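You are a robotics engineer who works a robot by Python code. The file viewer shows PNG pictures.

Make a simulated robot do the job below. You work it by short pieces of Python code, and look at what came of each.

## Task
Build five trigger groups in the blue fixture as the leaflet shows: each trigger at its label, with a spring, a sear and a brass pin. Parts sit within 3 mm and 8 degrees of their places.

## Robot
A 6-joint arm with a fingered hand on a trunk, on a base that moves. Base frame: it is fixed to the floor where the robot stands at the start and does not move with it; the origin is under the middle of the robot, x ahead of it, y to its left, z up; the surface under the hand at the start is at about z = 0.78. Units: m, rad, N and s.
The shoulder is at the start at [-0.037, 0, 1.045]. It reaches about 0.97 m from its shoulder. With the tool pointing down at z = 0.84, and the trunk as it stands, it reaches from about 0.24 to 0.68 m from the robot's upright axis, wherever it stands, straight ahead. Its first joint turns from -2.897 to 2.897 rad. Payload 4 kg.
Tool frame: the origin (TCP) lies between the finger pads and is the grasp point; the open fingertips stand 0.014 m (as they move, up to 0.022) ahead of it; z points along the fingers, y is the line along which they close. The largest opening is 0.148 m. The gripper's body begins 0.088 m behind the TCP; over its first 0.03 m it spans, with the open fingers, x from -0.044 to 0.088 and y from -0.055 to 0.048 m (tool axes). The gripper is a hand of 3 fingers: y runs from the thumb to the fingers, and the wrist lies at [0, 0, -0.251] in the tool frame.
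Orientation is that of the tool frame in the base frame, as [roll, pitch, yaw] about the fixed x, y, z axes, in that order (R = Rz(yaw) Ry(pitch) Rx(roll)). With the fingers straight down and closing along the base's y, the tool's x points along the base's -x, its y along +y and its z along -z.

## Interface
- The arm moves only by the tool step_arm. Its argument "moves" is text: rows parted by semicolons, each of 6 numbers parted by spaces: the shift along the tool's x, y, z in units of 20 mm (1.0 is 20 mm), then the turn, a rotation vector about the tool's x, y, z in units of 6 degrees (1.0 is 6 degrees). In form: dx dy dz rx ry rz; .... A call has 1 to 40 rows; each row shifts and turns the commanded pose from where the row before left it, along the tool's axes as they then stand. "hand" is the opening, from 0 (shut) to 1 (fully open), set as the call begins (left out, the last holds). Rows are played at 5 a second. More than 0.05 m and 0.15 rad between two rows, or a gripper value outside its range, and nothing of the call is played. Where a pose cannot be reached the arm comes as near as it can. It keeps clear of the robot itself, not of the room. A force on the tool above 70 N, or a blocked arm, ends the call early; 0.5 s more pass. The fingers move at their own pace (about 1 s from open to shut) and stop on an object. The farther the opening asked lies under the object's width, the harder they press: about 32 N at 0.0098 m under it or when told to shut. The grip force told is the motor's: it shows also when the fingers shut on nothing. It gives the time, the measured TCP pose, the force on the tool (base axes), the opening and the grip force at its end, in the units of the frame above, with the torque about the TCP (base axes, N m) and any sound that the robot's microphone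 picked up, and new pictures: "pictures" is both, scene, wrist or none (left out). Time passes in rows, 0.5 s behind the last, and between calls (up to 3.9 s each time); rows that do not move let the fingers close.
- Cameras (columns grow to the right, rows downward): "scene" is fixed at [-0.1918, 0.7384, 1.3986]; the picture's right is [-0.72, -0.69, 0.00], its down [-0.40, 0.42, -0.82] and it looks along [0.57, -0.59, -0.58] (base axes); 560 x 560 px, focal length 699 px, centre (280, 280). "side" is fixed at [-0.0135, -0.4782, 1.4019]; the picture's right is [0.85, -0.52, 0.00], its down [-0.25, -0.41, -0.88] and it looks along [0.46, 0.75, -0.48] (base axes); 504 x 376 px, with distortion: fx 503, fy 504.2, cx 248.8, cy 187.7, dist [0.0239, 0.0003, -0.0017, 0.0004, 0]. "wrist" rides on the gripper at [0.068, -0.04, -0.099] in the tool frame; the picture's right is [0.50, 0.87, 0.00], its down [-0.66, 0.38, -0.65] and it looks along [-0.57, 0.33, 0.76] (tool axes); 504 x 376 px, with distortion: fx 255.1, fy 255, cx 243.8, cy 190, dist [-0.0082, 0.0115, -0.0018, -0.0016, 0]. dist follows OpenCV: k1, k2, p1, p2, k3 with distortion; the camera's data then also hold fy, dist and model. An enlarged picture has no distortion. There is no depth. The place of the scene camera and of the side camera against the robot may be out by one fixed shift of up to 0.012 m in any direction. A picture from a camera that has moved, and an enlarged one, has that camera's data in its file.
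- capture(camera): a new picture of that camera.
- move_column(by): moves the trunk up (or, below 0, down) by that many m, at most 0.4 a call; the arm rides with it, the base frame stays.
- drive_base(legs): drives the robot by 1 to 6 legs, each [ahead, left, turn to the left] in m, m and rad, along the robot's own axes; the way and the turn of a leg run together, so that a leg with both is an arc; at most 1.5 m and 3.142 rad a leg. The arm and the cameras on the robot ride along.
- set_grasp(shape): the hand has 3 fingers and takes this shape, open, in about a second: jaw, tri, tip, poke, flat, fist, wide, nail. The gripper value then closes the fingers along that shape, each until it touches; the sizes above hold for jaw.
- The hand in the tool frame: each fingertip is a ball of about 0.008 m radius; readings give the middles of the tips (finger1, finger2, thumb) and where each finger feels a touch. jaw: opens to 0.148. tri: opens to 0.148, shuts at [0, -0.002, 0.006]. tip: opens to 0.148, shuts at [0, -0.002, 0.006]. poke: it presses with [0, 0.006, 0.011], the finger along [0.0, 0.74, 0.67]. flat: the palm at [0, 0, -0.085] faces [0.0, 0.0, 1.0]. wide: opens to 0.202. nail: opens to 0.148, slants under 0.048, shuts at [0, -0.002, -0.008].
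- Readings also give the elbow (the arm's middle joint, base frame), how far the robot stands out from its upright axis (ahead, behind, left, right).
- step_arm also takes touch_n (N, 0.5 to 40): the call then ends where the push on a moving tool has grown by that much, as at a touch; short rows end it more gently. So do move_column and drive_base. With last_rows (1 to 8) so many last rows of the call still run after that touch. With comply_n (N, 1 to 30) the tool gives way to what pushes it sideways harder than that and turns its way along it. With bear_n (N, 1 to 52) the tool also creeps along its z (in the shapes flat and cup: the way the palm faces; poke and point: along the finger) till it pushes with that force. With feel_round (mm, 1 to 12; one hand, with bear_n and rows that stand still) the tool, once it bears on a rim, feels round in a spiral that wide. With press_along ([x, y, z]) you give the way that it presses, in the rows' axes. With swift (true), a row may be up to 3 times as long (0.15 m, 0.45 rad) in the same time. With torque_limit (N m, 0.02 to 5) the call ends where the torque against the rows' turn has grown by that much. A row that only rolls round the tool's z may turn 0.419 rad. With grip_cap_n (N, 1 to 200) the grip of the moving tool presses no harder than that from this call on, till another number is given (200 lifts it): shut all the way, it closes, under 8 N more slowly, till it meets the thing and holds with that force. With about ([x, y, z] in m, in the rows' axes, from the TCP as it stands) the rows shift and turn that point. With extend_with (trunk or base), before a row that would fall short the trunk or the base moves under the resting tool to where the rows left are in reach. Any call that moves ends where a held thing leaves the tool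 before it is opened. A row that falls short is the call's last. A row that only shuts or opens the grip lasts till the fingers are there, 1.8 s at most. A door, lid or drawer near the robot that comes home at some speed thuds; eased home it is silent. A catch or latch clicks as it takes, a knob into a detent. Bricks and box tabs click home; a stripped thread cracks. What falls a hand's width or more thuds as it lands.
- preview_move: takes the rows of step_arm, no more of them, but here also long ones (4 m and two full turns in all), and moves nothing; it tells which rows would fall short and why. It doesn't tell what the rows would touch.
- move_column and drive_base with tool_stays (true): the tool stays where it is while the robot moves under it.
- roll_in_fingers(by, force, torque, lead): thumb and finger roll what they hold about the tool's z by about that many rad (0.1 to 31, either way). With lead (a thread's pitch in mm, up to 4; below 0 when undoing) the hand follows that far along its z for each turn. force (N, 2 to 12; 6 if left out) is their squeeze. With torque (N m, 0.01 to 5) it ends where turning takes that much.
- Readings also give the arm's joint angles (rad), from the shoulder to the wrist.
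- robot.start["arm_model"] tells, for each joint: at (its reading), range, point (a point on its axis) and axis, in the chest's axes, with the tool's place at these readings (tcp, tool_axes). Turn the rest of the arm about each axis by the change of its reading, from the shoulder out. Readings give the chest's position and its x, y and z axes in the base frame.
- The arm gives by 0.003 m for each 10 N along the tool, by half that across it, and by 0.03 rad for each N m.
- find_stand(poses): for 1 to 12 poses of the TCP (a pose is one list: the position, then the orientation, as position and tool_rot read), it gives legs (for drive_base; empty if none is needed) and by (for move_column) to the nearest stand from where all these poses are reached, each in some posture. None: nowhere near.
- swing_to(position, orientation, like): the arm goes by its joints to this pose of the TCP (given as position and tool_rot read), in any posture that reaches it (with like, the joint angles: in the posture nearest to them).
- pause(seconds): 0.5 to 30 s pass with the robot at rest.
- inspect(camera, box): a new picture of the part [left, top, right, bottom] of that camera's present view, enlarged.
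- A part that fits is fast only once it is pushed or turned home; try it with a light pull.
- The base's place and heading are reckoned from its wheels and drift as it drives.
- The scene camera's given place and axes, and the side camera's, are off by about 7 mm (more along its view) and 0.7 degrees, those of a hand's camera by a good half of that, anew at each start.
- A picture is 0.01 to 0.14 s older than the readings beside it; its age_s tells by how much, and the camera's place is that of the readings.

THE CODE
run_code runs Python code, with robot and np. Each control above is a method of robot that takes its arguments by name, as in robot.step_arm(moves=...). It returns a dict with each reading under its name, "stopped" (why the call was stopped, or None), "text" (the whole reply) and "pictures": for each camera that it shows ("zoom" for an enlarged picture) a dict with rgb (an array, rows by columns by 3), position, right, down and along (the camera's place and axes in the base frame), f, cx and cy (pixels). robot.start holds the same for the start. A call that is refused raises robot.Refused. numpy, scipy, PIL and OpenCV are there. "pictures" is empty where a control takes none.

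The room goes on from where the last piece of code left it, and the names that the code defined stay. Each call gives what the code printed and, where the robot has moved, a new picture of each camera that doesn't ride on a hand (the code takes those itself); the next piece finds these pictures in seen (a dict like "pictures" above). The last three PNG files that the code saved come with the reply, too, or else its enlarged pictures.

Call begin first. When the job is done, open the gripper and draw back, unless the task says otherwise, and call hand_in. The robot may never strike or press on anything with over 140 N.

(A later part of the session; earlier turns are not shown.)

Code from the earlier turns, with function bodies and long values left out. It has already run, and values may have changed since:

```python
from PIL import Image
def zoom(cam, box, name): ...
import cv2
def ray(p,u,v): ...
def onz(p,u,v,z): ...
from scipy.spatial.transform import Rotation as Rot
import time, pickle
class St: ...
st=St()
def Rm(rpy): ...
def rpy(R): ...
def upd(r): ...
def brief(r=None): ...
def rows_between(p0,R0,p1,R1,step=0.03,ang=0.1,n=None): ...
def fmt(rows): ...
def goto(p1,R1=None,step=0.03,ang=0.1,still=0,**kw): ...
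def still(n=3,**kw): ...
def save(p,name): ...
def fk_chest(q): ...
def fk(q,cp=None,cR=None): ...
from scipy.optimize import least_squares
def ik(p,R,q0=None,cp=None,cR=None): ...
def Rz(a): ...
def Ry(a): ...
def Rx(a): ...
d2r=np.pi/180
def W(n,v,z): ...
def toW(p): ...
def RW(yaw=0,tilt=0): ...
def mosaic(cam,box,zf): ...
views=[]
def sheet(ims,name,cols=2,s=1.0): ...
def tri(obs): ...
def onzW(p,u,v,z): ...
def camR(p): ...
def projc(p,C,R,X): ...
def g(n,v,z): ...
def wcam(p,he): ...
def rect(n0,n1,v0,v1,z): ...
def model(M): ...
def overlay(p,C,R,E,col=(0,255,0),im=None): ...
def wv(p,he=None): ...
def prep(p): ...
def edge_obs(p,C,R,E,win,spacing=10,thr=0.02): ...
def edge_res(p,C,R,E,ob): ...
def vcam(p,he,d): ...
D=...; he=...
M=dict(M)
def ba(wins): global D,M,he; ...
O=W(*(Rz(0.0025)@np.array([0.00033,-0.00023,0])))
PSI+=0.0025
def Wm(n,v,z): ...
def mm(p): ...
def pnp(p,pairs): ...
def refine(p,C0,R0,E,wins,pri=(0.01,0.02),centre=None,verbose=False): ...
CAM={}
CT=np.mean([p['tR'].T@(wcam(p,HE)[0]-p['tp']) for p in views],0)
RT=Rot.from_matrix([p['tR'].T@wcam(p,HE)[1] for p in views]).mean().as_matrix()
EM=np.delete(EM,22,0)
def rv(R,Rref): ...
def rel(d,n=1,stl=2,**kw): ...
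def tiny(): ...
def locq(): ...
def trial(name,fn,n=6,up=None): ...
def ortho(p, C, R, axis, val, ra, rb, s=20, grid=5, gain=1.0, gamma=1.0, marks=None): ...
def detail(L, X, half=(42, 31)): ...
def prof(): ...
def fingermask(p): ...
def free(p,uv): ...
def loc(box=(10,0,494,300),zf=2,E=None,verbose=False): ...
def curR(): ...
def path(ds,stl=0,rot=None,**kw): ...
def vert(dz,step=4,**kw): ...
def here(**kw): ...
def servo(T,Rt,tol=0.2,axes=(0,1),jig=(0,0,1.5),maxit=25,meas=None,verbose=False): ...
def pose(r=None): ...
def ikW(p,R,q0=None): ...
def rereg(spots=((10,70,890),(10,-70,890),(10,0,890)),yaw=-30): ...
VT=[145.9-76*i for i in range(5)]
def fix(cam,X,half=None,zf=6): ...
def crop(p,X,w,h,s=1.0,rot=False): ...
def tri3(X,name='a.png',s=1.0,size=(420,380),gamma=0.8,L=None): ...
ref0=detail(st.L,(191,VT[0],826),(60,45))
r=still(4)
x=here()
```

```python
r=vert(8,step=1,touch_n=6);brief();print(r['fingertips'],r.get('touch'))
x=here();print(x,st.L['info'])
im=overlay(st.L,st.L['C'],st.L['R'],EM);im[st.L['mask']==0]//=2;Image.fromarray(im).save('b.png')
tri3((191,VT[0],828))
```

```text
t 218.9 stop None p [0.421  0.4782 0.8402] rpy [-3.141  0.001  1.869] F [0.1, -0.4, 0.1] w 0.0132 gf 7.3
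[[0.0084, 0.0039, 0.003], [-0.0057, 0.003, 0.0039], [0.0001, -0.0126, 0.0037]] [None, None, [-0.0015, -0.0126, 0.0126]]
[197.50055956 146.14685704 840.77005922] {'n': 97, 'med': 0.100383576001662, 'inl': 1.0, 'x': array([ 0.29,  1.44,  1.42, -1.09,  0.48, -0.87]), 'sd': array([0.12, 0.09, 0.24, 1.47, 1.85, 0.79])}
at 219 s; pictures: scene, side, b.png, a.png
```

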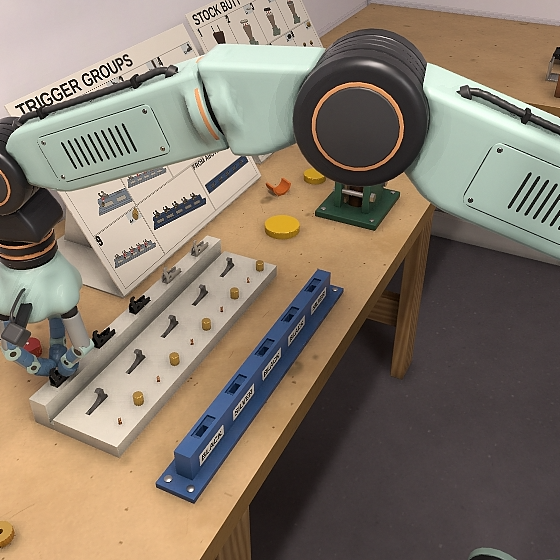

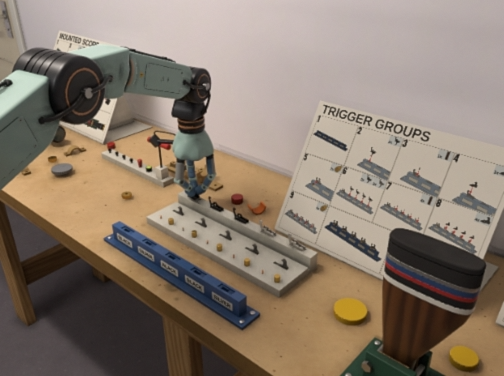

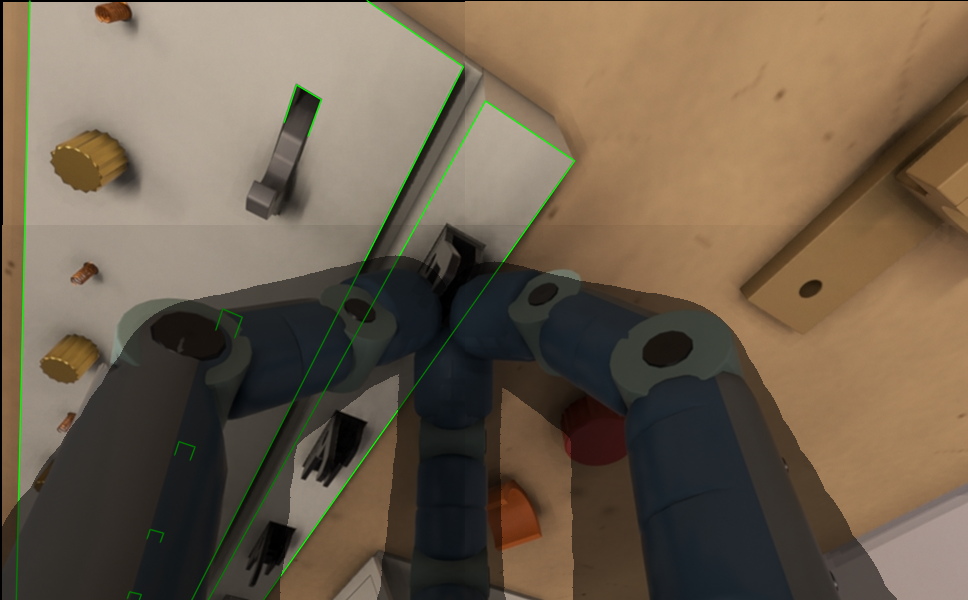

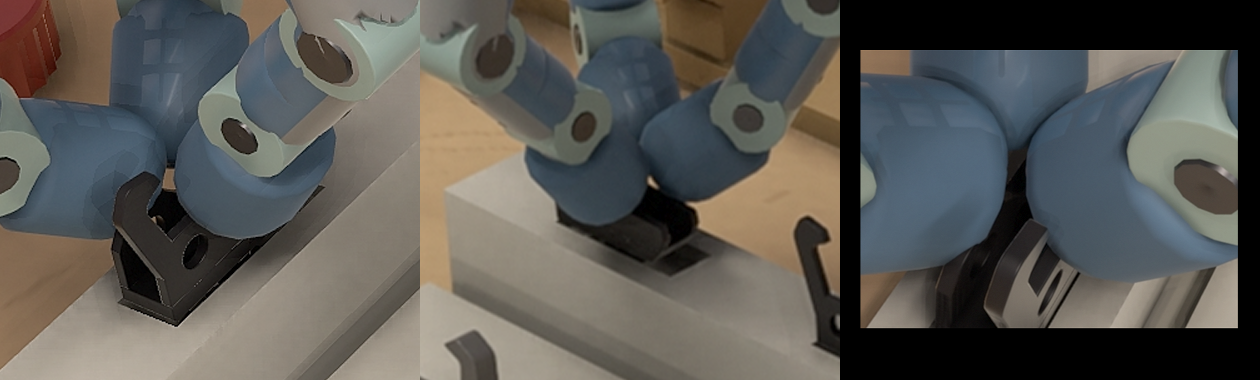

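```python
r=still(5,hand=0.22);brief();print(r['fingertips'],r.get('touch'))
x=here();print(x)
tri3((191,VT[0],824))
```

```text
t 220.6 stop None p [0.421  0.4781 0.8403] rpy [-3.141  0.003  1.869] F [0.1, -0.7, -0.6] w 0.0309 gf 0.0
[[0.0203, 0.0119, 0.0061], [-0.0213, 0.0119, 0.0062], [0.0003, -0.0232, 0.0062]] None
[197.48148889 144.40881668 840.82005665]
at 221 s; pictures: scene, side, a.png
```

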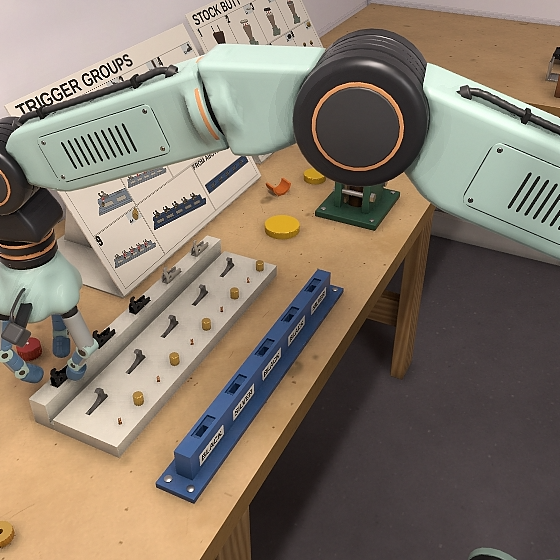

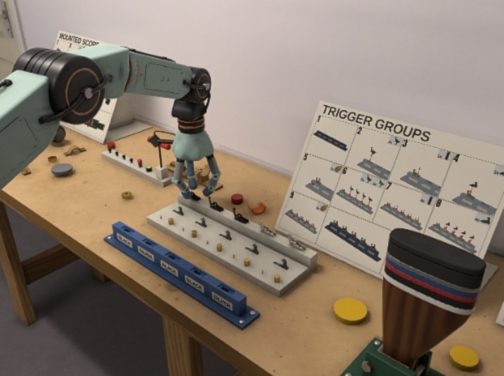

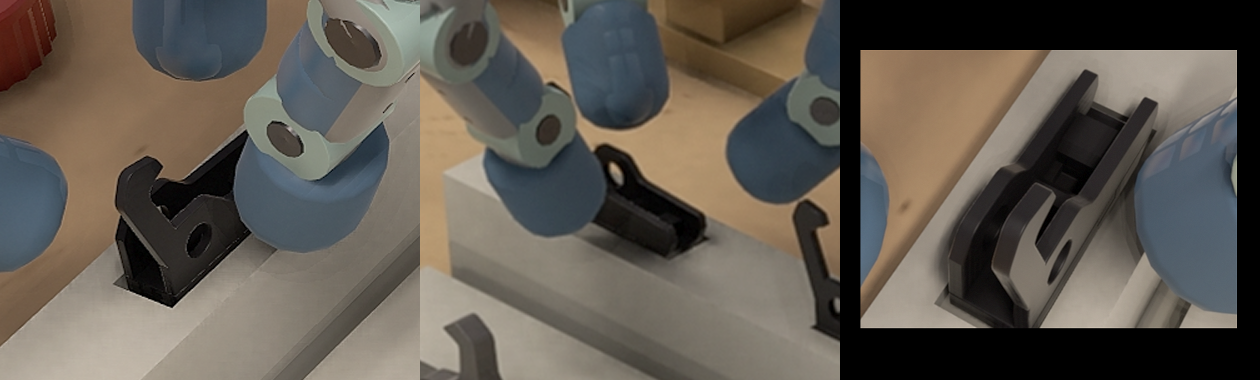

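```python
from matplotlib.path import Path as MPath
```

```text
Traceback (most recent call last):
  File "code36", line 2, in <module>
    from matplotlib.path import Path as MPath
ModuleNotFoundError: No module named 'matplotlib'
at 221 s; pictures: none, as the robot has not moved
```

```python
def inpoly(P,poly):
    x,y=P[:,0:1],P[:,1:2];a=poly[None];b=np.roll(poly,-1,0)[None]
    c=((a[...,1]>y)!=(b[...,1]>y))&(x<(b[...,0]-a[...,0])*(y-a[...,1])/(b[...,1]-a[...,1]+1e-12)+a[...,0])
    return c.sum(1)%2==1
class Part:
    # plates: (n0,n1,outline in (v,z), holes[(v,z,r)], indices of outline edges to use)
    def __init__(s,plates):
        s.pl=plates;E=[]
        for n0,n1,poly,holes,use in plates:
            for n in (n0,n1):
                for i in use:
                    a,b=poly[i],poly[(i+1)%len(poly)];E.append(((n,*a),(n,*b)))
                for v,z,r in holes:
                    t=np.linspace(0,2*np.pi,9);rr=r*1.03
                    E+=[((n,v+rr*np.cos(t[k]),z+rr*np.sin(t[k])),(n,v+rr*np.cos(t[k+1]),z+rr*np.sin(t[k+1]))) for k in range(8)]
        s.E=np.array(E,float)
    def visible(s,X,Cl):
        d=Cl-X;d/=np.linalg.norm(d,axis=1)[:,None];vis=np.ones(len(X),bool)
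        for n0,n1,poly,holes,use in s.pl:
            for n in np.linspace(n0,n1,5):
                t=(n-X[:,0])/d[:,0];Q=(X+t[:,None]*d)[:,1:];hit=(t>0.35)&inpoly(Q,np.array(poly,float))
                for v,z,r in holes: hit&=np.hypot(Q[:,0]-v,Q[:,1]-z)>r
                vis&=~hit
        return vis
tail=[(6.3,12.2),(5.5,11.7),(1.9,8.2),(0.9,7.75),(-15.6,6.55),(-16.7,4.45),(-15.3,0.6),(-14,-2.5),(16.55,-2.5),(16.55,7.1)]
TF=tail+[(21.7,22.95),(21.5,25),(18.5,27.5),(12.5,25.5),(12.3,24.3),(16.4,22.1),(13.3,12.2)]
TB=tail+[(16.3,8.7),(13.8,11.8),(12.8,12.2)]
TRIG=Part([(-5.2,-3.1,TF,[(9.55,6.45,2.8)],[1,3,4,5,8,9,15,16]),(3.1,5.2,TB,[(9.55,6.45,2.8)],[1,3,4,5,8,12])])
def place(x,X): return (np.asarray(X)@Rot.from_rotvec(np.asarray(x[3:])*d2r).as_matrix().T+x[:3])
def toB(Xmm): return (Xmm*1e-3)@Rz(PSI).T+O
def notfinger(p,uv):
    if 'nf' not in p:
        im=cv2.GaussianBlur(p['rgb'],(0,0),1.5).astype(float)
        m=((im[...,2]>im[...,0]*1.18+6)&(im[...,1]>im[...,0]*1.08+3)&(im[...,2]<im[...,1]*1.42))|((im[...,1]>im[...,0]*1.04+3)&(im[...,1]>im[...,2]*1.03))
        m=cv2.morphologyEx(m.astype(np.uint8),cv2.MORPH_OPEN,np.ones((7,7)));p['nf']=cv2.dilate(m,np.ones((7,7)))==0
    h,w=p['nf'].shape;return p['nf'][np.clip(uv[:,1].astype(int),0,h-1),np.clip(uv[:,0].astype(int),0,w-1)]
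def part_obs(part,x,p,win,zmin):
    E=toB(place(x,part.E));q=dict(p,mask=np.ones(p['rgb'].shape[:2],np.uint8));prep(p);q['g']=p['g']
    ob=edge_obs(q,p['C'],p['R'],E,win,spacing=5,thr=0.025)
    e=part.E[ob[:,0].astype(int)];X=e[:,0]+ob[:,1:2]*(e[:,1]-e[:,0])
    Cl=(mm(p['C'])-x[:3])@Rot.from_rotvec(np.asarray(x[3:])*d2r).as_matrix()
    Xw=place(x,X);ok=part.visible(X,Cl)&(Xw[:,2]>zmin)&notfinger(p,projc(p,p['C'],p['R'],toB(Xw)))
    return ob[ok]
def ppm(p,X): return p['f']/np.linalg.norm(mm(p['C'])-X[:3])
def fitpart(part,x0,pics,zmin=0,wins=(1.0,0.7,0.45,0.3),pri=(3,3,3,8,8,8),starts=None):
    best=None;x0=np.array(x0,float)
    for s0 in ([np.zeros(6)] if starts is None else starts):
        x=x0+s0
        for w in wins:
            OB=[part_obs(part,x,p,max(2,int(round(w*ppm(p,x)))),zmin) for p in pics]
            def res(x): 
                E=toB(place(x,part.E));return np.concatenate([edge_res(p,p['C'],p['R'],E,ob)/ppm(p,x0) for p,ob in zip(pics,OB)])
            def f(x):
                rr=res(x);c=w/3.5
                return np.r_[np.sign(rr)*c*np.sqrt(np.log1p((rr/c)**2))/0.25,(x-x0)/np.array(pri)]
            x=least_squares(f,x,max_nfev=15).x
        rr=res(x);sc=np.exp(-0.5*(rr/0.1)**2).sum()
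        if best is None or sc>best[1]: best=(x,sc,[len(o) for o in OB])
    return best
def drawpart(part,x,p,zmin=0,col=(0,255,0),X0=None,size=(420,380),s=1,rot=False,gamma=0.7,im=None):
    X0=x[:3] if X0 is None else X0
    if im is None: im=((crop(p,X0,*size,s,rot)/255.)**gamma*255).astype(np.uint8)
    uv0=projc(p,p['C'],p['R'],Wm(*X0))[0]
    t=np.linspace(0,1,12)[None,:,None];X=(part.E[:,0:1]*(1-t)+part.E[:,1:2]*t).reshape(-1,3)
    Cl=(mm(p['C'])-x[:3])@Rot.from_rotvec(np.asarray(x[3:])*d2r).as_matrix()
    Xw=place(x,X);ok=part.visible(X,Cl)&(Xw[:,2]>zmin)
    uv=(projc(p,p['C'],p['R'],toB(Xw[ok]))-uv0)*s
    uv=(np.array(size)/2-1-uv) if rot else (np.array(size)/2+uv)
    for u,v in np.round(uv).astype(int):
        if 0<=u<size[0] and 0<=v<size[1]: im[v,u]=col
    return im
def show(items,pics,X0,name='a.png',s=1.0,zmin=0,size=(420,380),gamma=0.7):
    ims=[]
    for p in pics:
        k={'scene':1.5,'side':2.3,'wrist':0.8}[p['cam']]*s;im=None
        for (part,x),col in zip(items,[(0,255,0),(255,60,60),(0,255,255)]): im=drawpart(part,np.array(x,float),p,zmin,col,X0,size,k,p['cam']=='wrist',gamma,im)
        if im is None: im=((crop(p,X0,*size,k,p['cam']=='wrist')/255.)**gamma*255).astype(np.uint8)
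        ims.append(im)
    sheet(ims,name,3)
def loc(box=(10,0,494,354),zf=2,E=None,verbose=False):
    p=mosaic('wrist',box,zf);tp,tR=pose();p['mask']=fingermask(p);E=EM if E is None else E;best=None
    for k,(dn,dv) in enumerate([(0,0),(0,1.5),(0,-1.5),(1.5,0),(-1.5,0)]):
        t0=tp+Rz(PSI)@np.array([dn,dv,0])*1e-3
        C,R,info=refine(p,t0+tR@CT,tR@RT,E,[6,4,3,2],pri=(0.0012,0.002),centre=t0)
        ob=edge_obs(p,C,R,E,2);rr=edge_res(p,C,R,E,ob);cnt=np.bincount(ob[:,0].astype(int))[ob[:,0].astype(int)]
        info['score']=float((np.exp(-0.5*(rr/0.4)**2)/np.sqrt(cnt)).sum())
        if best is None or info['score']>best[2]['score']: best=(C,R,info)
    C,R,info=best
    if verbose: print(info)
    p['C'],p['R']=C,R;p['vR']=R@RT.T;p['vp']=C-p['vR']@CT;p['info']=info
    return p
t=time.time();x=here();print(x,st.L['info'],time.time()-t)
def pics3(X,half=(60,45)): return [fix('scene',X),fix('side',X),detail(st.L,X,half)]
P3=pics3((191,VT[0],826));ZR=M['zr'];ZF=M['zf'];ZT=M['zt']
b=fitpart(TRIG,(191.1,VT[0],ZR,0,0,0),P3,ZR+0.3,starts=[np.array([0,0,dz,0,a,0]) for a in (0,-4,-8) for dz in (0,1)]);print(b)
show([(TRIG,b[0])],P3,(191,VT[0]+2,826),zmin=ZR)
print(fitpart(TRIG,(191.1,VT[0],ZR,0,0,0),[dict(ref0)],ZR+0.3))
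```

```text
[197.46380773 146.15666742 840.87487959] {'n': 111, 'med': 0.08692761459910306, 'inl': 0.990990990990991, 'x': array([ 0.69,  0.11,  1.42,  0.12,  0.43, -0.96]), 'sd': array([0.12, 0.08, 0.25, 1.58, 1.88, 0.8 ]), 'score': 25.32192882143238} 3.9965505599975586
(array([190.78602402, 145.26491071, 816.65340994,   0.10036711,   0.73499351,  -0.38423347]), np.float64(458.6394744623647), [166, 93, 498])
(array([191.02556908, 146.1306308 , 816.6989107 ,  -0.02718818,   0.5100976 ,   0.06258755]), np.float64(384.4568902989895), [525])
at 221 s; pictures: a.png
```

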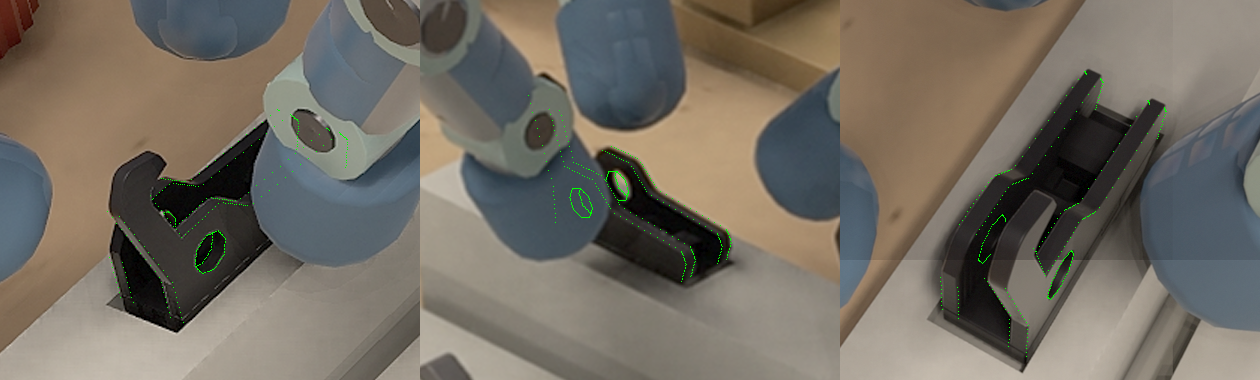

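```python
vert(40,step=10)
T=np.array([190.8,145.3+13.5,868])
goto(Wm(*T)+[0,0,0.012],RW(-180),ang=0.14,hand=0.19);x=servo(T,RW(-180),tol=0.35,maxit=40);print(st.L['info'])
r=vert(836-x[2],step=3,touch_n=4);x=here();print(x)
r=vert(833.0-x[2],step=1,touch_n=3);brief();x=here();print(x,r.get('touch'),r['fingertips'])
r=still(10,hand=0.0,grip_cap_n=4);brief();print(r['fingertips'],r.get('touch'))
x=here();print(x)
P3=pics3((191,VT[0]+5,826))
b=fitpart(TRIG,(191.1,VT[0],ZR,0,0,0),P3,ZR+0.3);print(b)
show([(TRIG,b[0])],P3,(191,VT[0]+5,826),zmin=ZR,s=0.9)
```

```text
servo 14 tries, err [-0.26 -0.22 -0.39] [-2.7 -0.  -2.3]
{'n': 155, 'med': 0.25173299527083864, 'inl': 0.9032258064516129, 'x': array([-1.44, -0.04,  0.53,  0.07,  0.05, -0.29]), 'sd': array([0.21, 0.16, 0.42, 1.33, 1.42, 0.94]), 'score': 35.12184776328005}
[190.33854418 158.51323363 835.7164278 ]
t 235.5 stop None p [0.4113 0.4884 0.8334] rpy [-3.139  0.     0.299] F [-0.5, 0.2, -0.3] w 0.0277 gf 0.0
[190.30502094 158.36755914 834.01054381] None [[0.0196, 0.0111, 0.0062], [-0.0187, 0.0108, 0.0065], [-0.0001, -0.0209, 0.0061]]
t 238.3 stop None p [0.4114 0.4884 0.8335] rpy [-3.139  0.     0.299] F [-0.7, -0.4, -1.1] w 0.0068 gf 3.8
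[[0.0108, 0.0046, 0.0061], [-0.0104, 0.0052, 0.0065], [0.0, -0.0108, 0.0049]] [[0.0058, 0.0061, 0.0061], [-0.0048, 0.0045, 0.0076], [-0.0031, -0.0053, 0.0038]]
[190.48677635 158.26299976 834.14094504]
(array([191.21714361, 145.93399156, 816.77072985,   1.98814539,  -1.69711944,   2.12034869]), np.float64(155.9042125793876), [53, 89, 190])
at 238 s; pictures: scene, side, a.png
```

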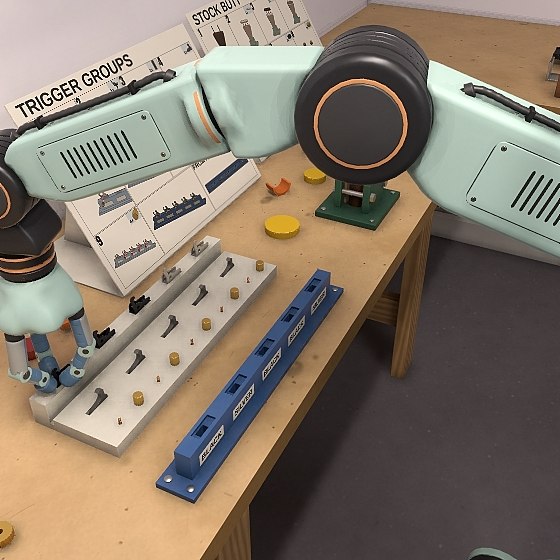

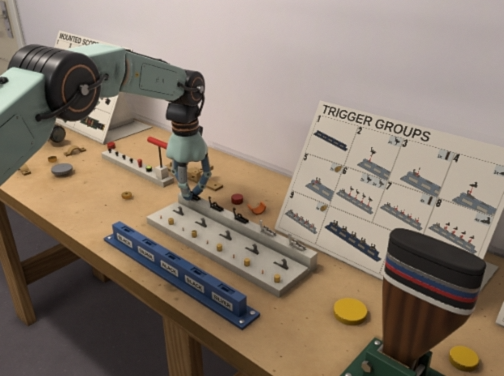

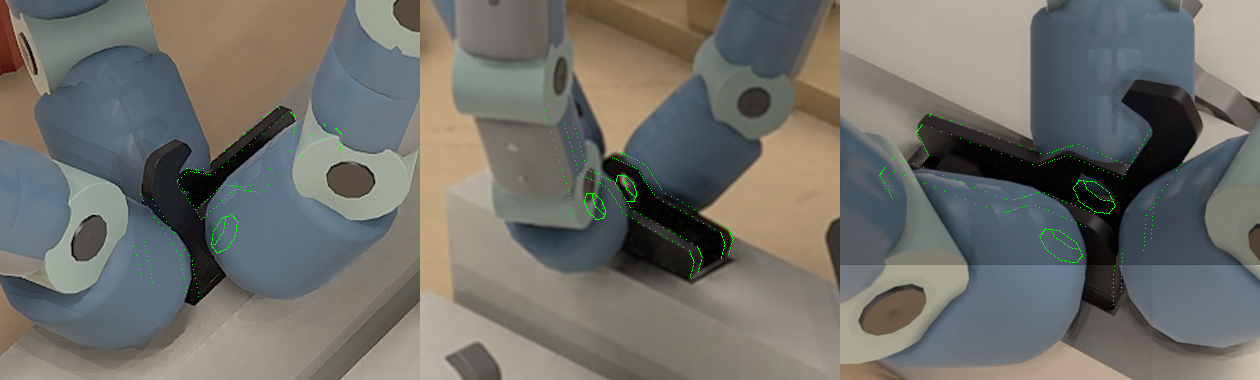

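```python
r=vert(8,step=1,touch_n=6);brief();print(r['fingertips'],r.get('touch'))
x=here();print(x)
P3=pics3((191,VT[0]+5,832))
b=fitpart(TRIG,(191.1,VT[0],ZR+x[2]-834.1,0,0,0),P3,ZR+0.3,starts=[np.array([0,0,dz,a,0,0]) for a in (0,-4,4) for dz in (0,-1)]);print(b)
show([(TRIG,b[0])],P3,(191,VT[0]+5,830),zmin=ZR,s=0.9)
```

```text
t 240.3 stop None p [0.412  0.4889 0.8407] rpy [-3.139  0.     0.299] F [0.0, -0.3, 0.1] w 0.0075 gf 4.0
[[0.0117, 0.0054, 0.0061], [-0.0108, 0.0061, 0.007], [0.0005, -0.0105, 0.0041]] [[0.0057, 0.0057, 0.0064], [-0.0049, 0.0055, 0.007], [-0.0031, -0.0038, 0.0035]]
[190.53867767 158.0004582  840.80697263]
(array([191.68255736, 145.48659154, 823.06547519,   3.75641795,  -0.3692455 ,   3.64273207]), np.float64(183.71301951125548), [49, 93, 197])
at 240 s; pictures: scene, side, a.png
```

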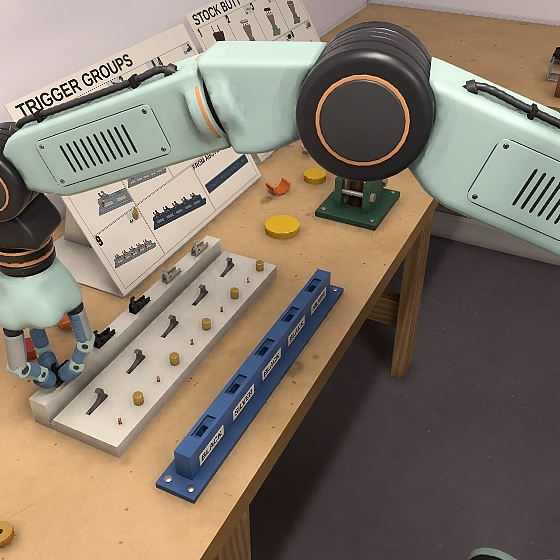

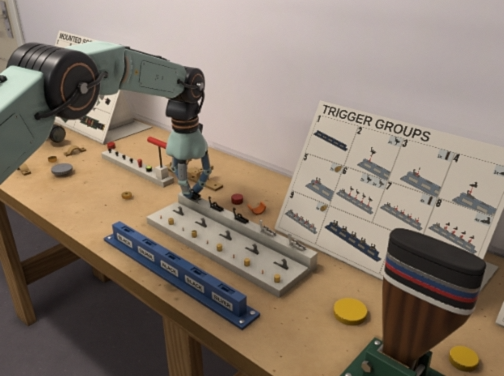

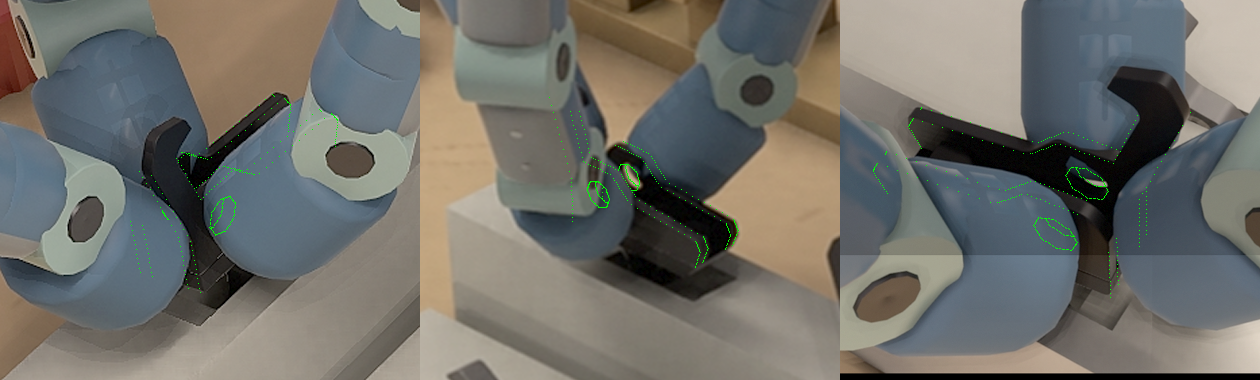

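```python
xp=b[0].copy();x0=x.copy()
r=vert(34,step=2,touch_n=4);brief();print(r['fingertips'],r.get('touch'))
x=here();print(x)
xp[:3]+=x-x0
P3=pics3(xp[:3]+[0,3,0])
b=fitpart(TRIG,xp,P3,ZR+0.3,starts=[np.array([0,0,0,a,0,c]) for a in (0,-4,4) for c in (0,4)]);print(b)
show([(TRIG,b[0])],P3,xp[:3]+[0,3,-3],zmin=ZR,s=0.8)
```

```text
t 244.0 stop None p [0.4111 0.4892 0.8759] rpy [-3.139  0.     0.299] F [-1.0, 0.3, -0.1] w 0.0065 gf 4.4
[[0.0109, 0.0045, 0.0059], [-0.0107, 0.0042, 0.0067], [-0.0007, -0.0089, 0.0053]] [[0.0051, 0.0044, 0.0057], [-0.005, 0.0044, 0.0064], [0.0002, -0.0038, 0.0046]]
[190.50726328 158.78366222 874.94083396]
(array([191.92274227, 147.48482683, 857.34798131,   9.14297141,  -3.03527389,   1.97013254]), np.float64(94.55944305732653), [16, 93, 117])
at 244 s; pictures: scene, side, a.png
```

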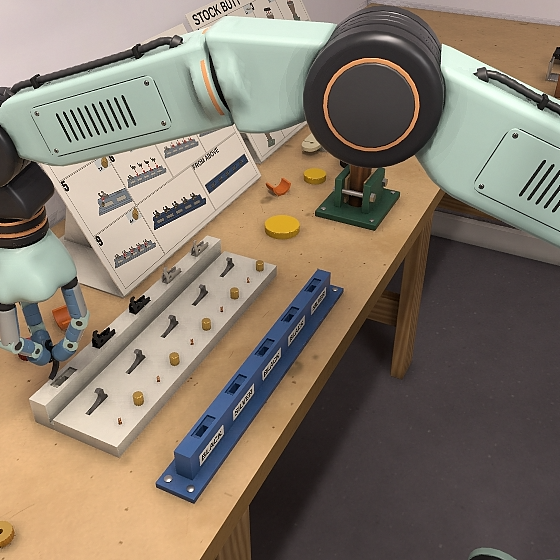

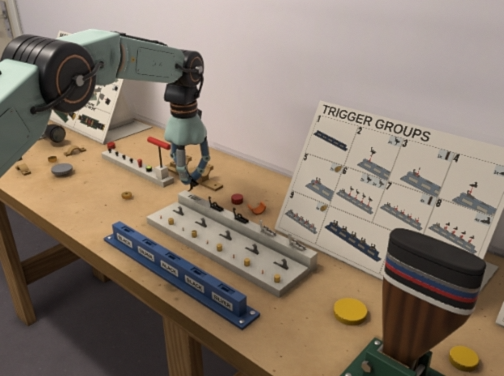

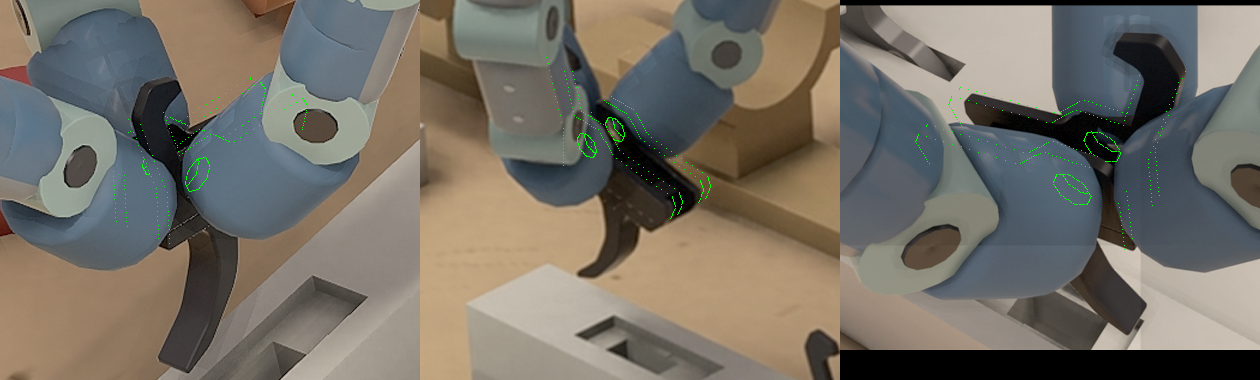

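```python
def about(x,pt,rot):
    # turn pose x about its own point pt by extra rotation (deg)
    x=np.array(x,float);w=place(x,pt);R=Rot.from_rotvec(np.array(rot)*d2r)*Rot.from_rotvec(x[3:]*d2r)
    return np.r_[w-R.apply(pt),R.as_rotvec()/d2r]
xb=np.r_[xp[:3],0,0,0];xb[:3]=(190.7,146.0,857.6)
sts=[about(xb,(0,8,11),(a,0,c))-xb for a in (10,14,18,22,26) for c in (0,3)]
b=fitpart(TRIG,xb,P3,ZR+0.3,starts=sts,pri=(5,5,5,30,8,8));print(b)
show([(TRIG,b[0])],P3,xp[:3]+[0,3,-3],zmin=ZR,s=0.8)
r=upd(robot.pause(seconds=3));print(r['fingertips'],r.get('touch'));x=here();print(x)
P3=pics3(xp[:3]+[0,3,0]);b=fitpart(TRIG,b[0],P3,ZR+0.3);print(b)
```

```text
(array([190.77268952, 148.9926086 , 856.29188277,  13.47161436,  -1.3409527 ,   0.01574152]), np.float64(137.99015741793647), [25, 125, 146])
[[0.0109, 0.0045, 0.0059], [-0.011, 0.0049, 0.0072], [-0.0007, -0.0089, 0.0053]] [[0.0049, 0.0056, 0.0059], [-0.0057, 0.0048, 0.0065], [-0.0007, -0.0032, 0.005]]
[190.4452442  158.65698699 874.90963632]
(array([190.76404478, 148.29314145, 856.03768342,  12.01479021,  -0.65476865,   1.29729554]), np.float64(116.26468111943117), [24, 111, 146])
at 247 s; pictures: scene, side, a.png
```

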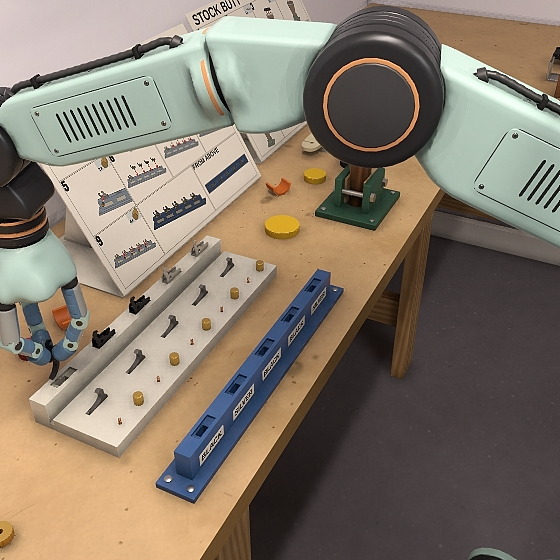

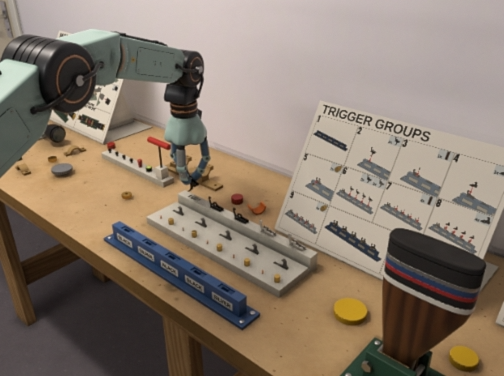

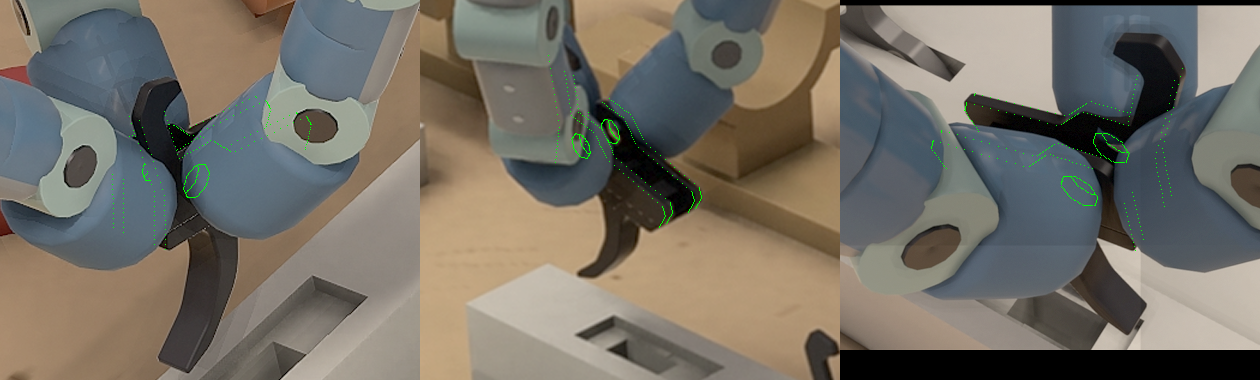

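```python
def Tof(x): return toB(np.array(x[:3],float)),Rz(PSI)@Rot.from_rotvec(np.array(x[3:],float)*d2r).as_matrix()
def xof(p,R): return np.r_[mm(p),Rot.from_matrix(Rz(PSI).T@R).as_rotvec()/d2r]
def sethold(x):
    p,R=Tof(x);st.hp=st.L['vR'].T@(p-st.L['vp']);st.hR=st.L['vR'].T@R
def held(): return xof(st.L['vp']+st.L['vR']@st.hp,st.L['vR']@st.hR)
def toolfor(x):
    p,R=Tof(x);Rt=R@st.hR.T;return mm(p-Rt@st.hp),Rt
def portho(p,x,axis,val,ra,rb,**kw):
    # ortho picture in the part's own frame
    pb,Rb=Tof(x);A=Rz(PSI)@Rb.T
    return ortho(p,O+A@(p['C']-pb),A@p['R'],axis,val,ra,rb,**kw)
sethold(np.array([190.77,148.8,856.2,13.2,-1.1,0.4]))
T,Rt=toolfor([0,144,ZF+42,0,0,0]);print(T)
goto(Wm(190.5,158.7,890),step=0.01);goto(Wm(T[0],T[1],892),Rt,step=0.015,ang=0.04);goto(Wm(*T),Rt,step=0.01);brief();print(st.r.get('touch'))
x=here();xp=held();print(x,xp)
P3=pics3(xp[:3]+[0,3,-3]);b=fitpart(TRIG,xp,P3,ZF+0.3,starts=[about(xp,(0,8,11),(a,0,c))-xp for a in (-2,0,2,4) for c in (-2,0,2)]);print(b)
show([(TRIG,b[0])],P3,xp[:3]+[0,3,-5],zmin=ZF,s=0.8)
sheet([portho(P3[0],b[0],'n',-2.6,(-20,25),(-32,10),s=12,gamma=0.6),portho(P3[1],b[0],'n',-2.6,(-20,25),(-32,10),s=12,gamma=0.6)],'b.png',2)
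p=views[1];C,R=vcam(p,he,D[1]);print(mm(C))
sheet([ortho(p,C,R,'z',ZF-3,(50,94),(-9,9),s=14,gamma=0.6),ortho(fix('scene',(0,72,ZF)),*CAM['scene'],'n',5.58,(50,94),(808,826),s=14,gamma=0.6)],'c.png',2)
```

```text
[  0.09279702 157.87010184 880.38831855]
t 251.9 stop None p [0.2289 0.4324 0.8824] rpy [2.91  0.021 0.29 ] F [-0.2, 0.1, -0.1] w 0.0077 gf 4.4
[[0.0061, 0.0051, 0.0061], [-0.0057, 0.0052, 0.005], [-0.0005, -0.0039, 0.004]]
[  0.19726511 157.61399977 882.1753511 ] [  0.08610941 143.69044914 866.25559821  -0.19162777   0.12789619   0.07103702]
(array([  0.14712062, 143.65160776, 865.75171262,   1.7190572 ,   1.01178648,   0.7077248 ]), np.float64(173.63481769070518), [82, 88, 140])
[ -63.88942106   97.3854139  1015.73687701]
at 252 s; pictures: scene, side, a.png, b.png, c.png
```

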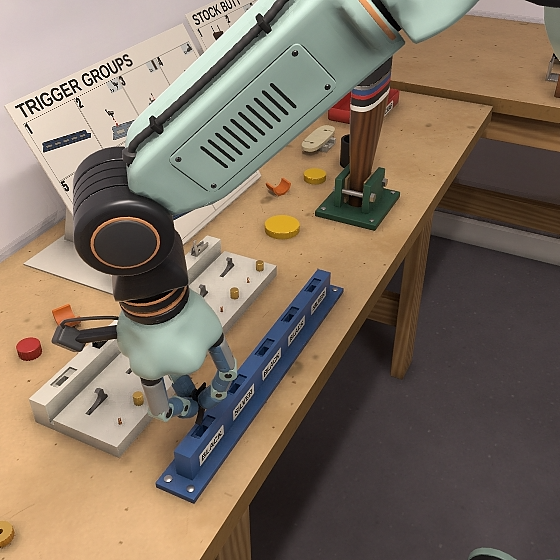

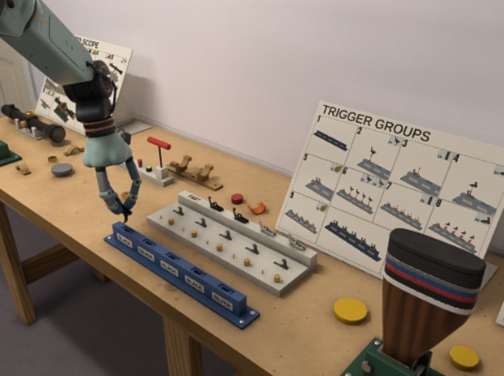

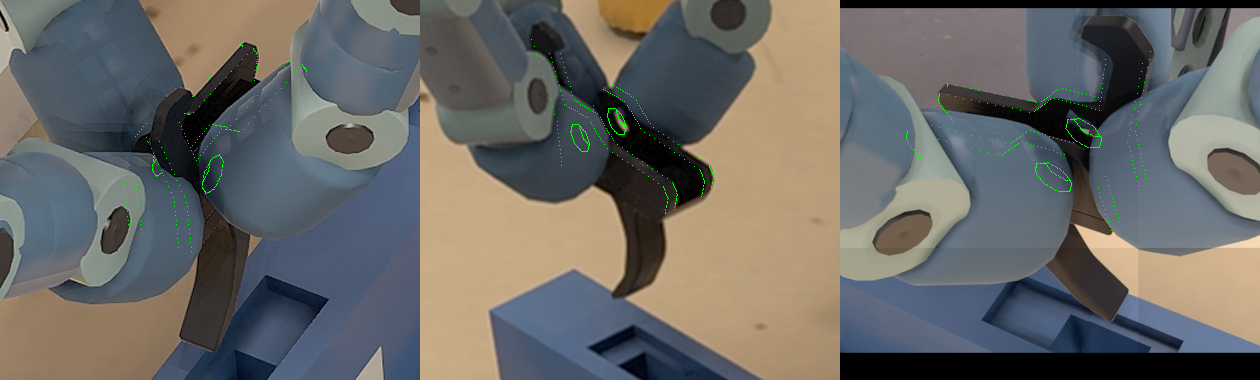

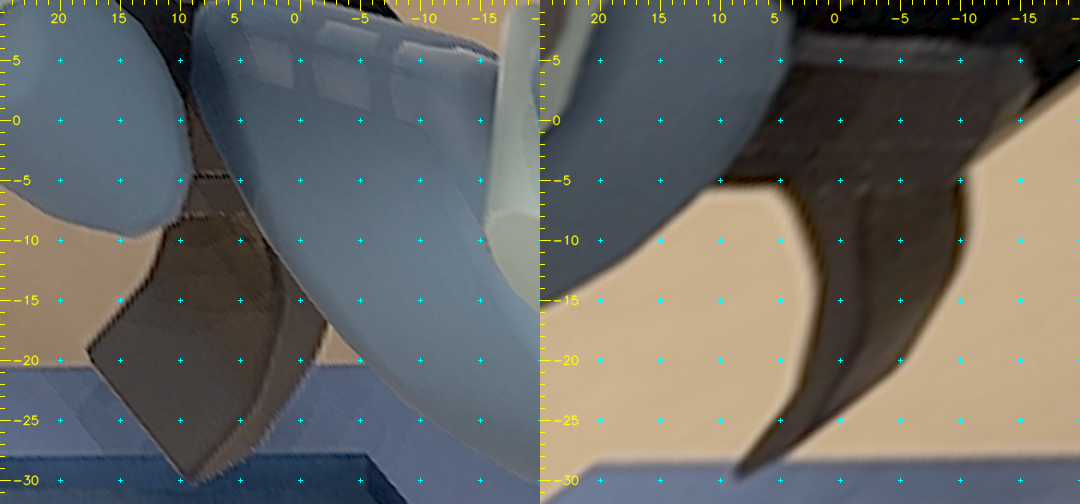

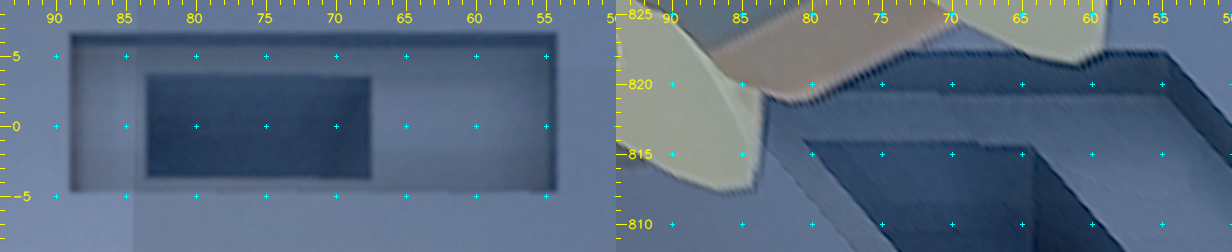

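```python
BL=[(4.75,-3),(4.6,-5.4),(2.3,-10),(1.7,-15),(2.4,-21),(3.9,-24.3),(8.8,-29.6),(8.2,-30.1),(5.3,-28.3),(2.2,-25.4),(-1.2,-20),(-2.2,-15),(-1.8,-3)]
FLo=[(16.5,-3),(16.5,0.3),(-14.3,0.3),(-13,-3)]
TRIG=Part(TRIG.pl+[(-2.7,2.7,BL,[],[2,3,4,5,8,9,10]),(-5.2,5.2,FLo,[],[3])])
def refit(part,X0off=(0,3,-3),zmin=0,starts=True,half=(60,45),cams=(0,1,2),pri=(3,3,3,8,8,8),pt=(0,8,11),da=2):
    x=here();xp=held();P=pics3(xp[:3]+X0off,half);st.P=P
    sts=[about(xp,pt,r_)-xp for r_ in [(0,0,0),(da,0,0),(-da,0,0),(0,0,da),(0,0,-da),(0,da,0),(0,-da,0)]] if starts else None
    b=fitpart(part,xp,[P[i] for i in cams],zmin,starts=sts,pri=pri);sethold(b[0]);print('tcp',x.round(2),'pred',xp.round(2),'fit',b[0].round(2),round(b[1]),b[2]);return b[0]
def hservo(xt,tol=0.2,**kw):
    T,Rt=toolfor(xt)
    def meas(): here();return held()[:3]
    return servo(xt[:3],Rt,tol=tol,meas=meas,maxit=60,**kw)
sethold(b[0]);xp=refit(TRIG,zmin=ZF+0.3)
hservo([0,144,ZF+36,0,0,0],tol=0.4)
r=vert(ZF+5.5-held()[2],step=1.5,touch_n=3);brief();print(r.get('touch'))
xp=refit(TRIG,(0,0,3),zmin=ZF+0.3)
show([(TRIG,xp)],st.P,xp[:3]+[0,0,2],zmin=ZF,s=0.9)
```

```text
tcp [  0.19 157.62 882.19] pred [  0.14 143.66 865.77   1.72   1.01   0.71] fit [  0.08 143.93 865.81   2.35   1.28   0.49] 242 [126, 133, 206]
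servo 2 tries, err [ 0.06  0.1  -0.48] [-0.1  0.3 -2.9]
t 257.6 stop None p [0.2292 0.4334 0.8433] rpy [ 2.869 -0.002  0.283] F [0.3, -0.2, -0.3] w 0.0059 gf 4.1
[[0.005, 0.0041, 0.0064], [-0.0055, 0.0036, 0.006], [-0.0003, -0.0041, 0.005]]
tcp [ -0.64 158.27 843.48] pred [ -0.47 143.9  827.69  -0.06  -0.04   0.16] fit [ -0.27 143.74 827.36  -0.6   -1.06   0.09] 192 [97, 89, 170]
at 258 s; pictures: scene, side, a.png
```

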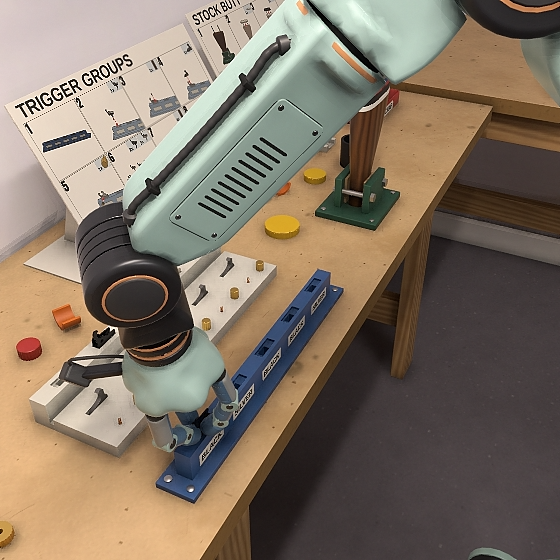

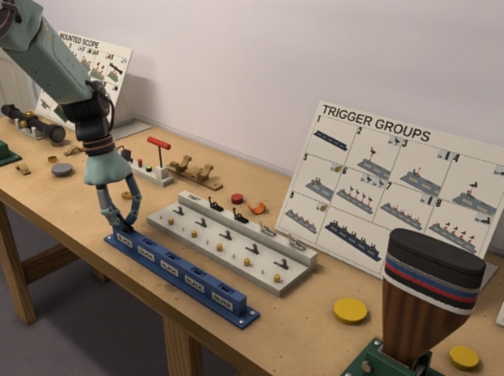

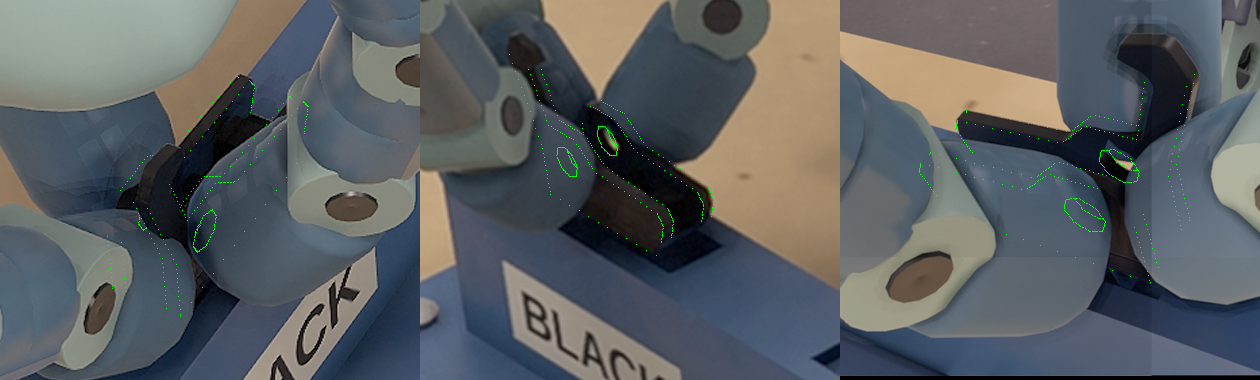

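```python
sethold((xp+held())/2)
hservo([0,144,ZF+5.0,0,0,0],tol=0.2)
r=vert(-5.5,step=0.7,touch_n=2.5);brief();print(r.get('touch'))
xp=refit(TRIG,(0,0,3),zmin=ZF+0.3)
show([(TRIG,xp)],st.P,xp[:3]+[0,0,4],zmin=ZF,s=0.9)
```

```text
servo 47 tries, err [ 0.05  0.17 -0.43] [-0.1 -2.7 -0.3]
t 285.4 stop stopped in row 8: the force on the tool changed by as much as was asked; the commanded pose now lies on the row's line, as far along as the tool got p [0.2278 0.4341 0.8424] rpy [2.879 0.021 0.283] F [0.5, -0.3, -0.9] w 0.0069 gf 3.9
[[0.0048, 0.0044, 0.0061], [-0.0048, 0.0044, 0.0058], [-0.0012, -0.0033, 0.0027]]
tcp [ -0.31 158.34 841.34] pred [ -0.33 143.99 825.06   0.03   0.27   0.02] fit [ -0.63 143.45 825.97  -0.65  -2.28  -0.01] 177 [85, 99, 175]
at 285 s; pictures: scene, side, a.png
```

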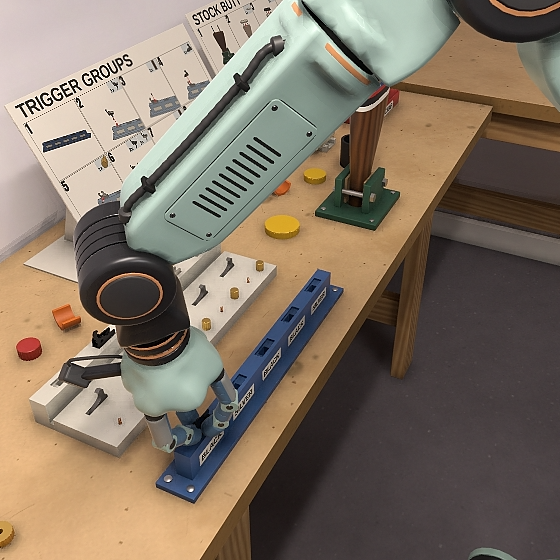

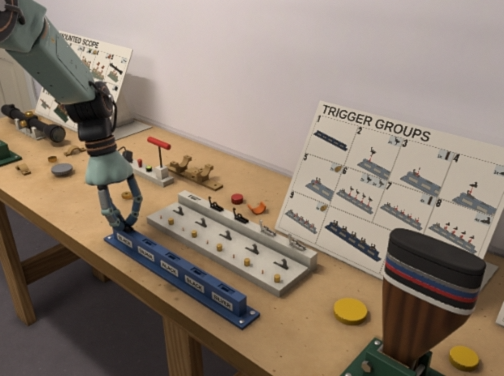

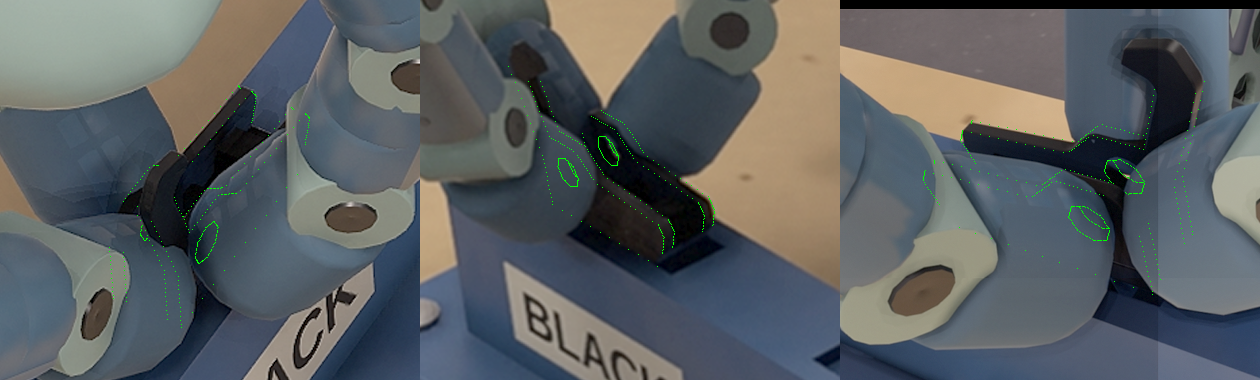

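```python
def servo(T,Rt,tol=0.2,axes=(0,1),jig=(0,0,1.5),maxit=40,meas=None,verbose=False,rtol=7,otol=1.2):
    T=np.array(T,float);meas=meas or here;cum=np.zeros(3);res=[];jig=np.array(jig,float);tol=np.array(tol,float)
    for it in range(maxit):
        x=meas();e=T-x;er=-rv(st.vR,Rt)
        if verbose: print(it,e.round(2),er.round(1))
        oth=[a for a in range(3) if a not in axes]
        if np.all(np.abs(e[list(axes)])<tol*(1+it/60)) and np.all(np.abs(e[oth])<otol) and np.abs(er).max()<rtol: break
        res.append(x-cum);d=T-np.mean(res[-10:],0)-cum;cum+=d
        rot=er if np.abs(er).max()>(rtol if it else 3) else None
        if np.linalg.norm(d)>1.5 or rot is not None:
            n=int(max(np.ceil(np.linalg.norm(d)/20),1));path([d/n]*n,rot=rot)
            if np.linalg.norm(d)>3 or rot is not None: res=[]
        else: path([jig+d,-jig])
    else: print('servo: not converged')
    print('servo',it,'tries, err',e.round(2),er.round(1));return x
path([(0.7,0.3,0.3)]);x=here();print(held().round(2),st.r['force'])
r=vert(-3.5,step=0.5,touch_n=2.5);brief();print(r.get('touch'))
xp=refit(TRIG,(0,0,3),zmin=ZF+0.3)
show([(TRIG,xp)],st.P,xp[:3]+[0,0,4],zmin=ZF,s=0.9)
```

```text
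[ -0.59 143.45 825.99  -0.64  -2.28  -0.01] [0.6, 0.9, 0.5]
t 287.7 stop None p [0.2295 0.4347 0.839 ] rpy [2.879 0.021 0.283] F [0.2, -0.3, -0.2] w 0.0064 gf 3.5
[[0.0047, 0.0048, 0.006], [-0.0051, 0.0041, 0.0055], [-0.0008, -0.0038, 0.0037]]
tcp [ -0.36 158.99 838.42] pred [ -0.68 144.1  823.05  -0.66  -2.29  -0.01] fit [ -0.45 143.97 822.75   0.94  -1.52   0.46] 156 [81, 92, 157]
at 288 s; pictures: scene, side, a.png
```

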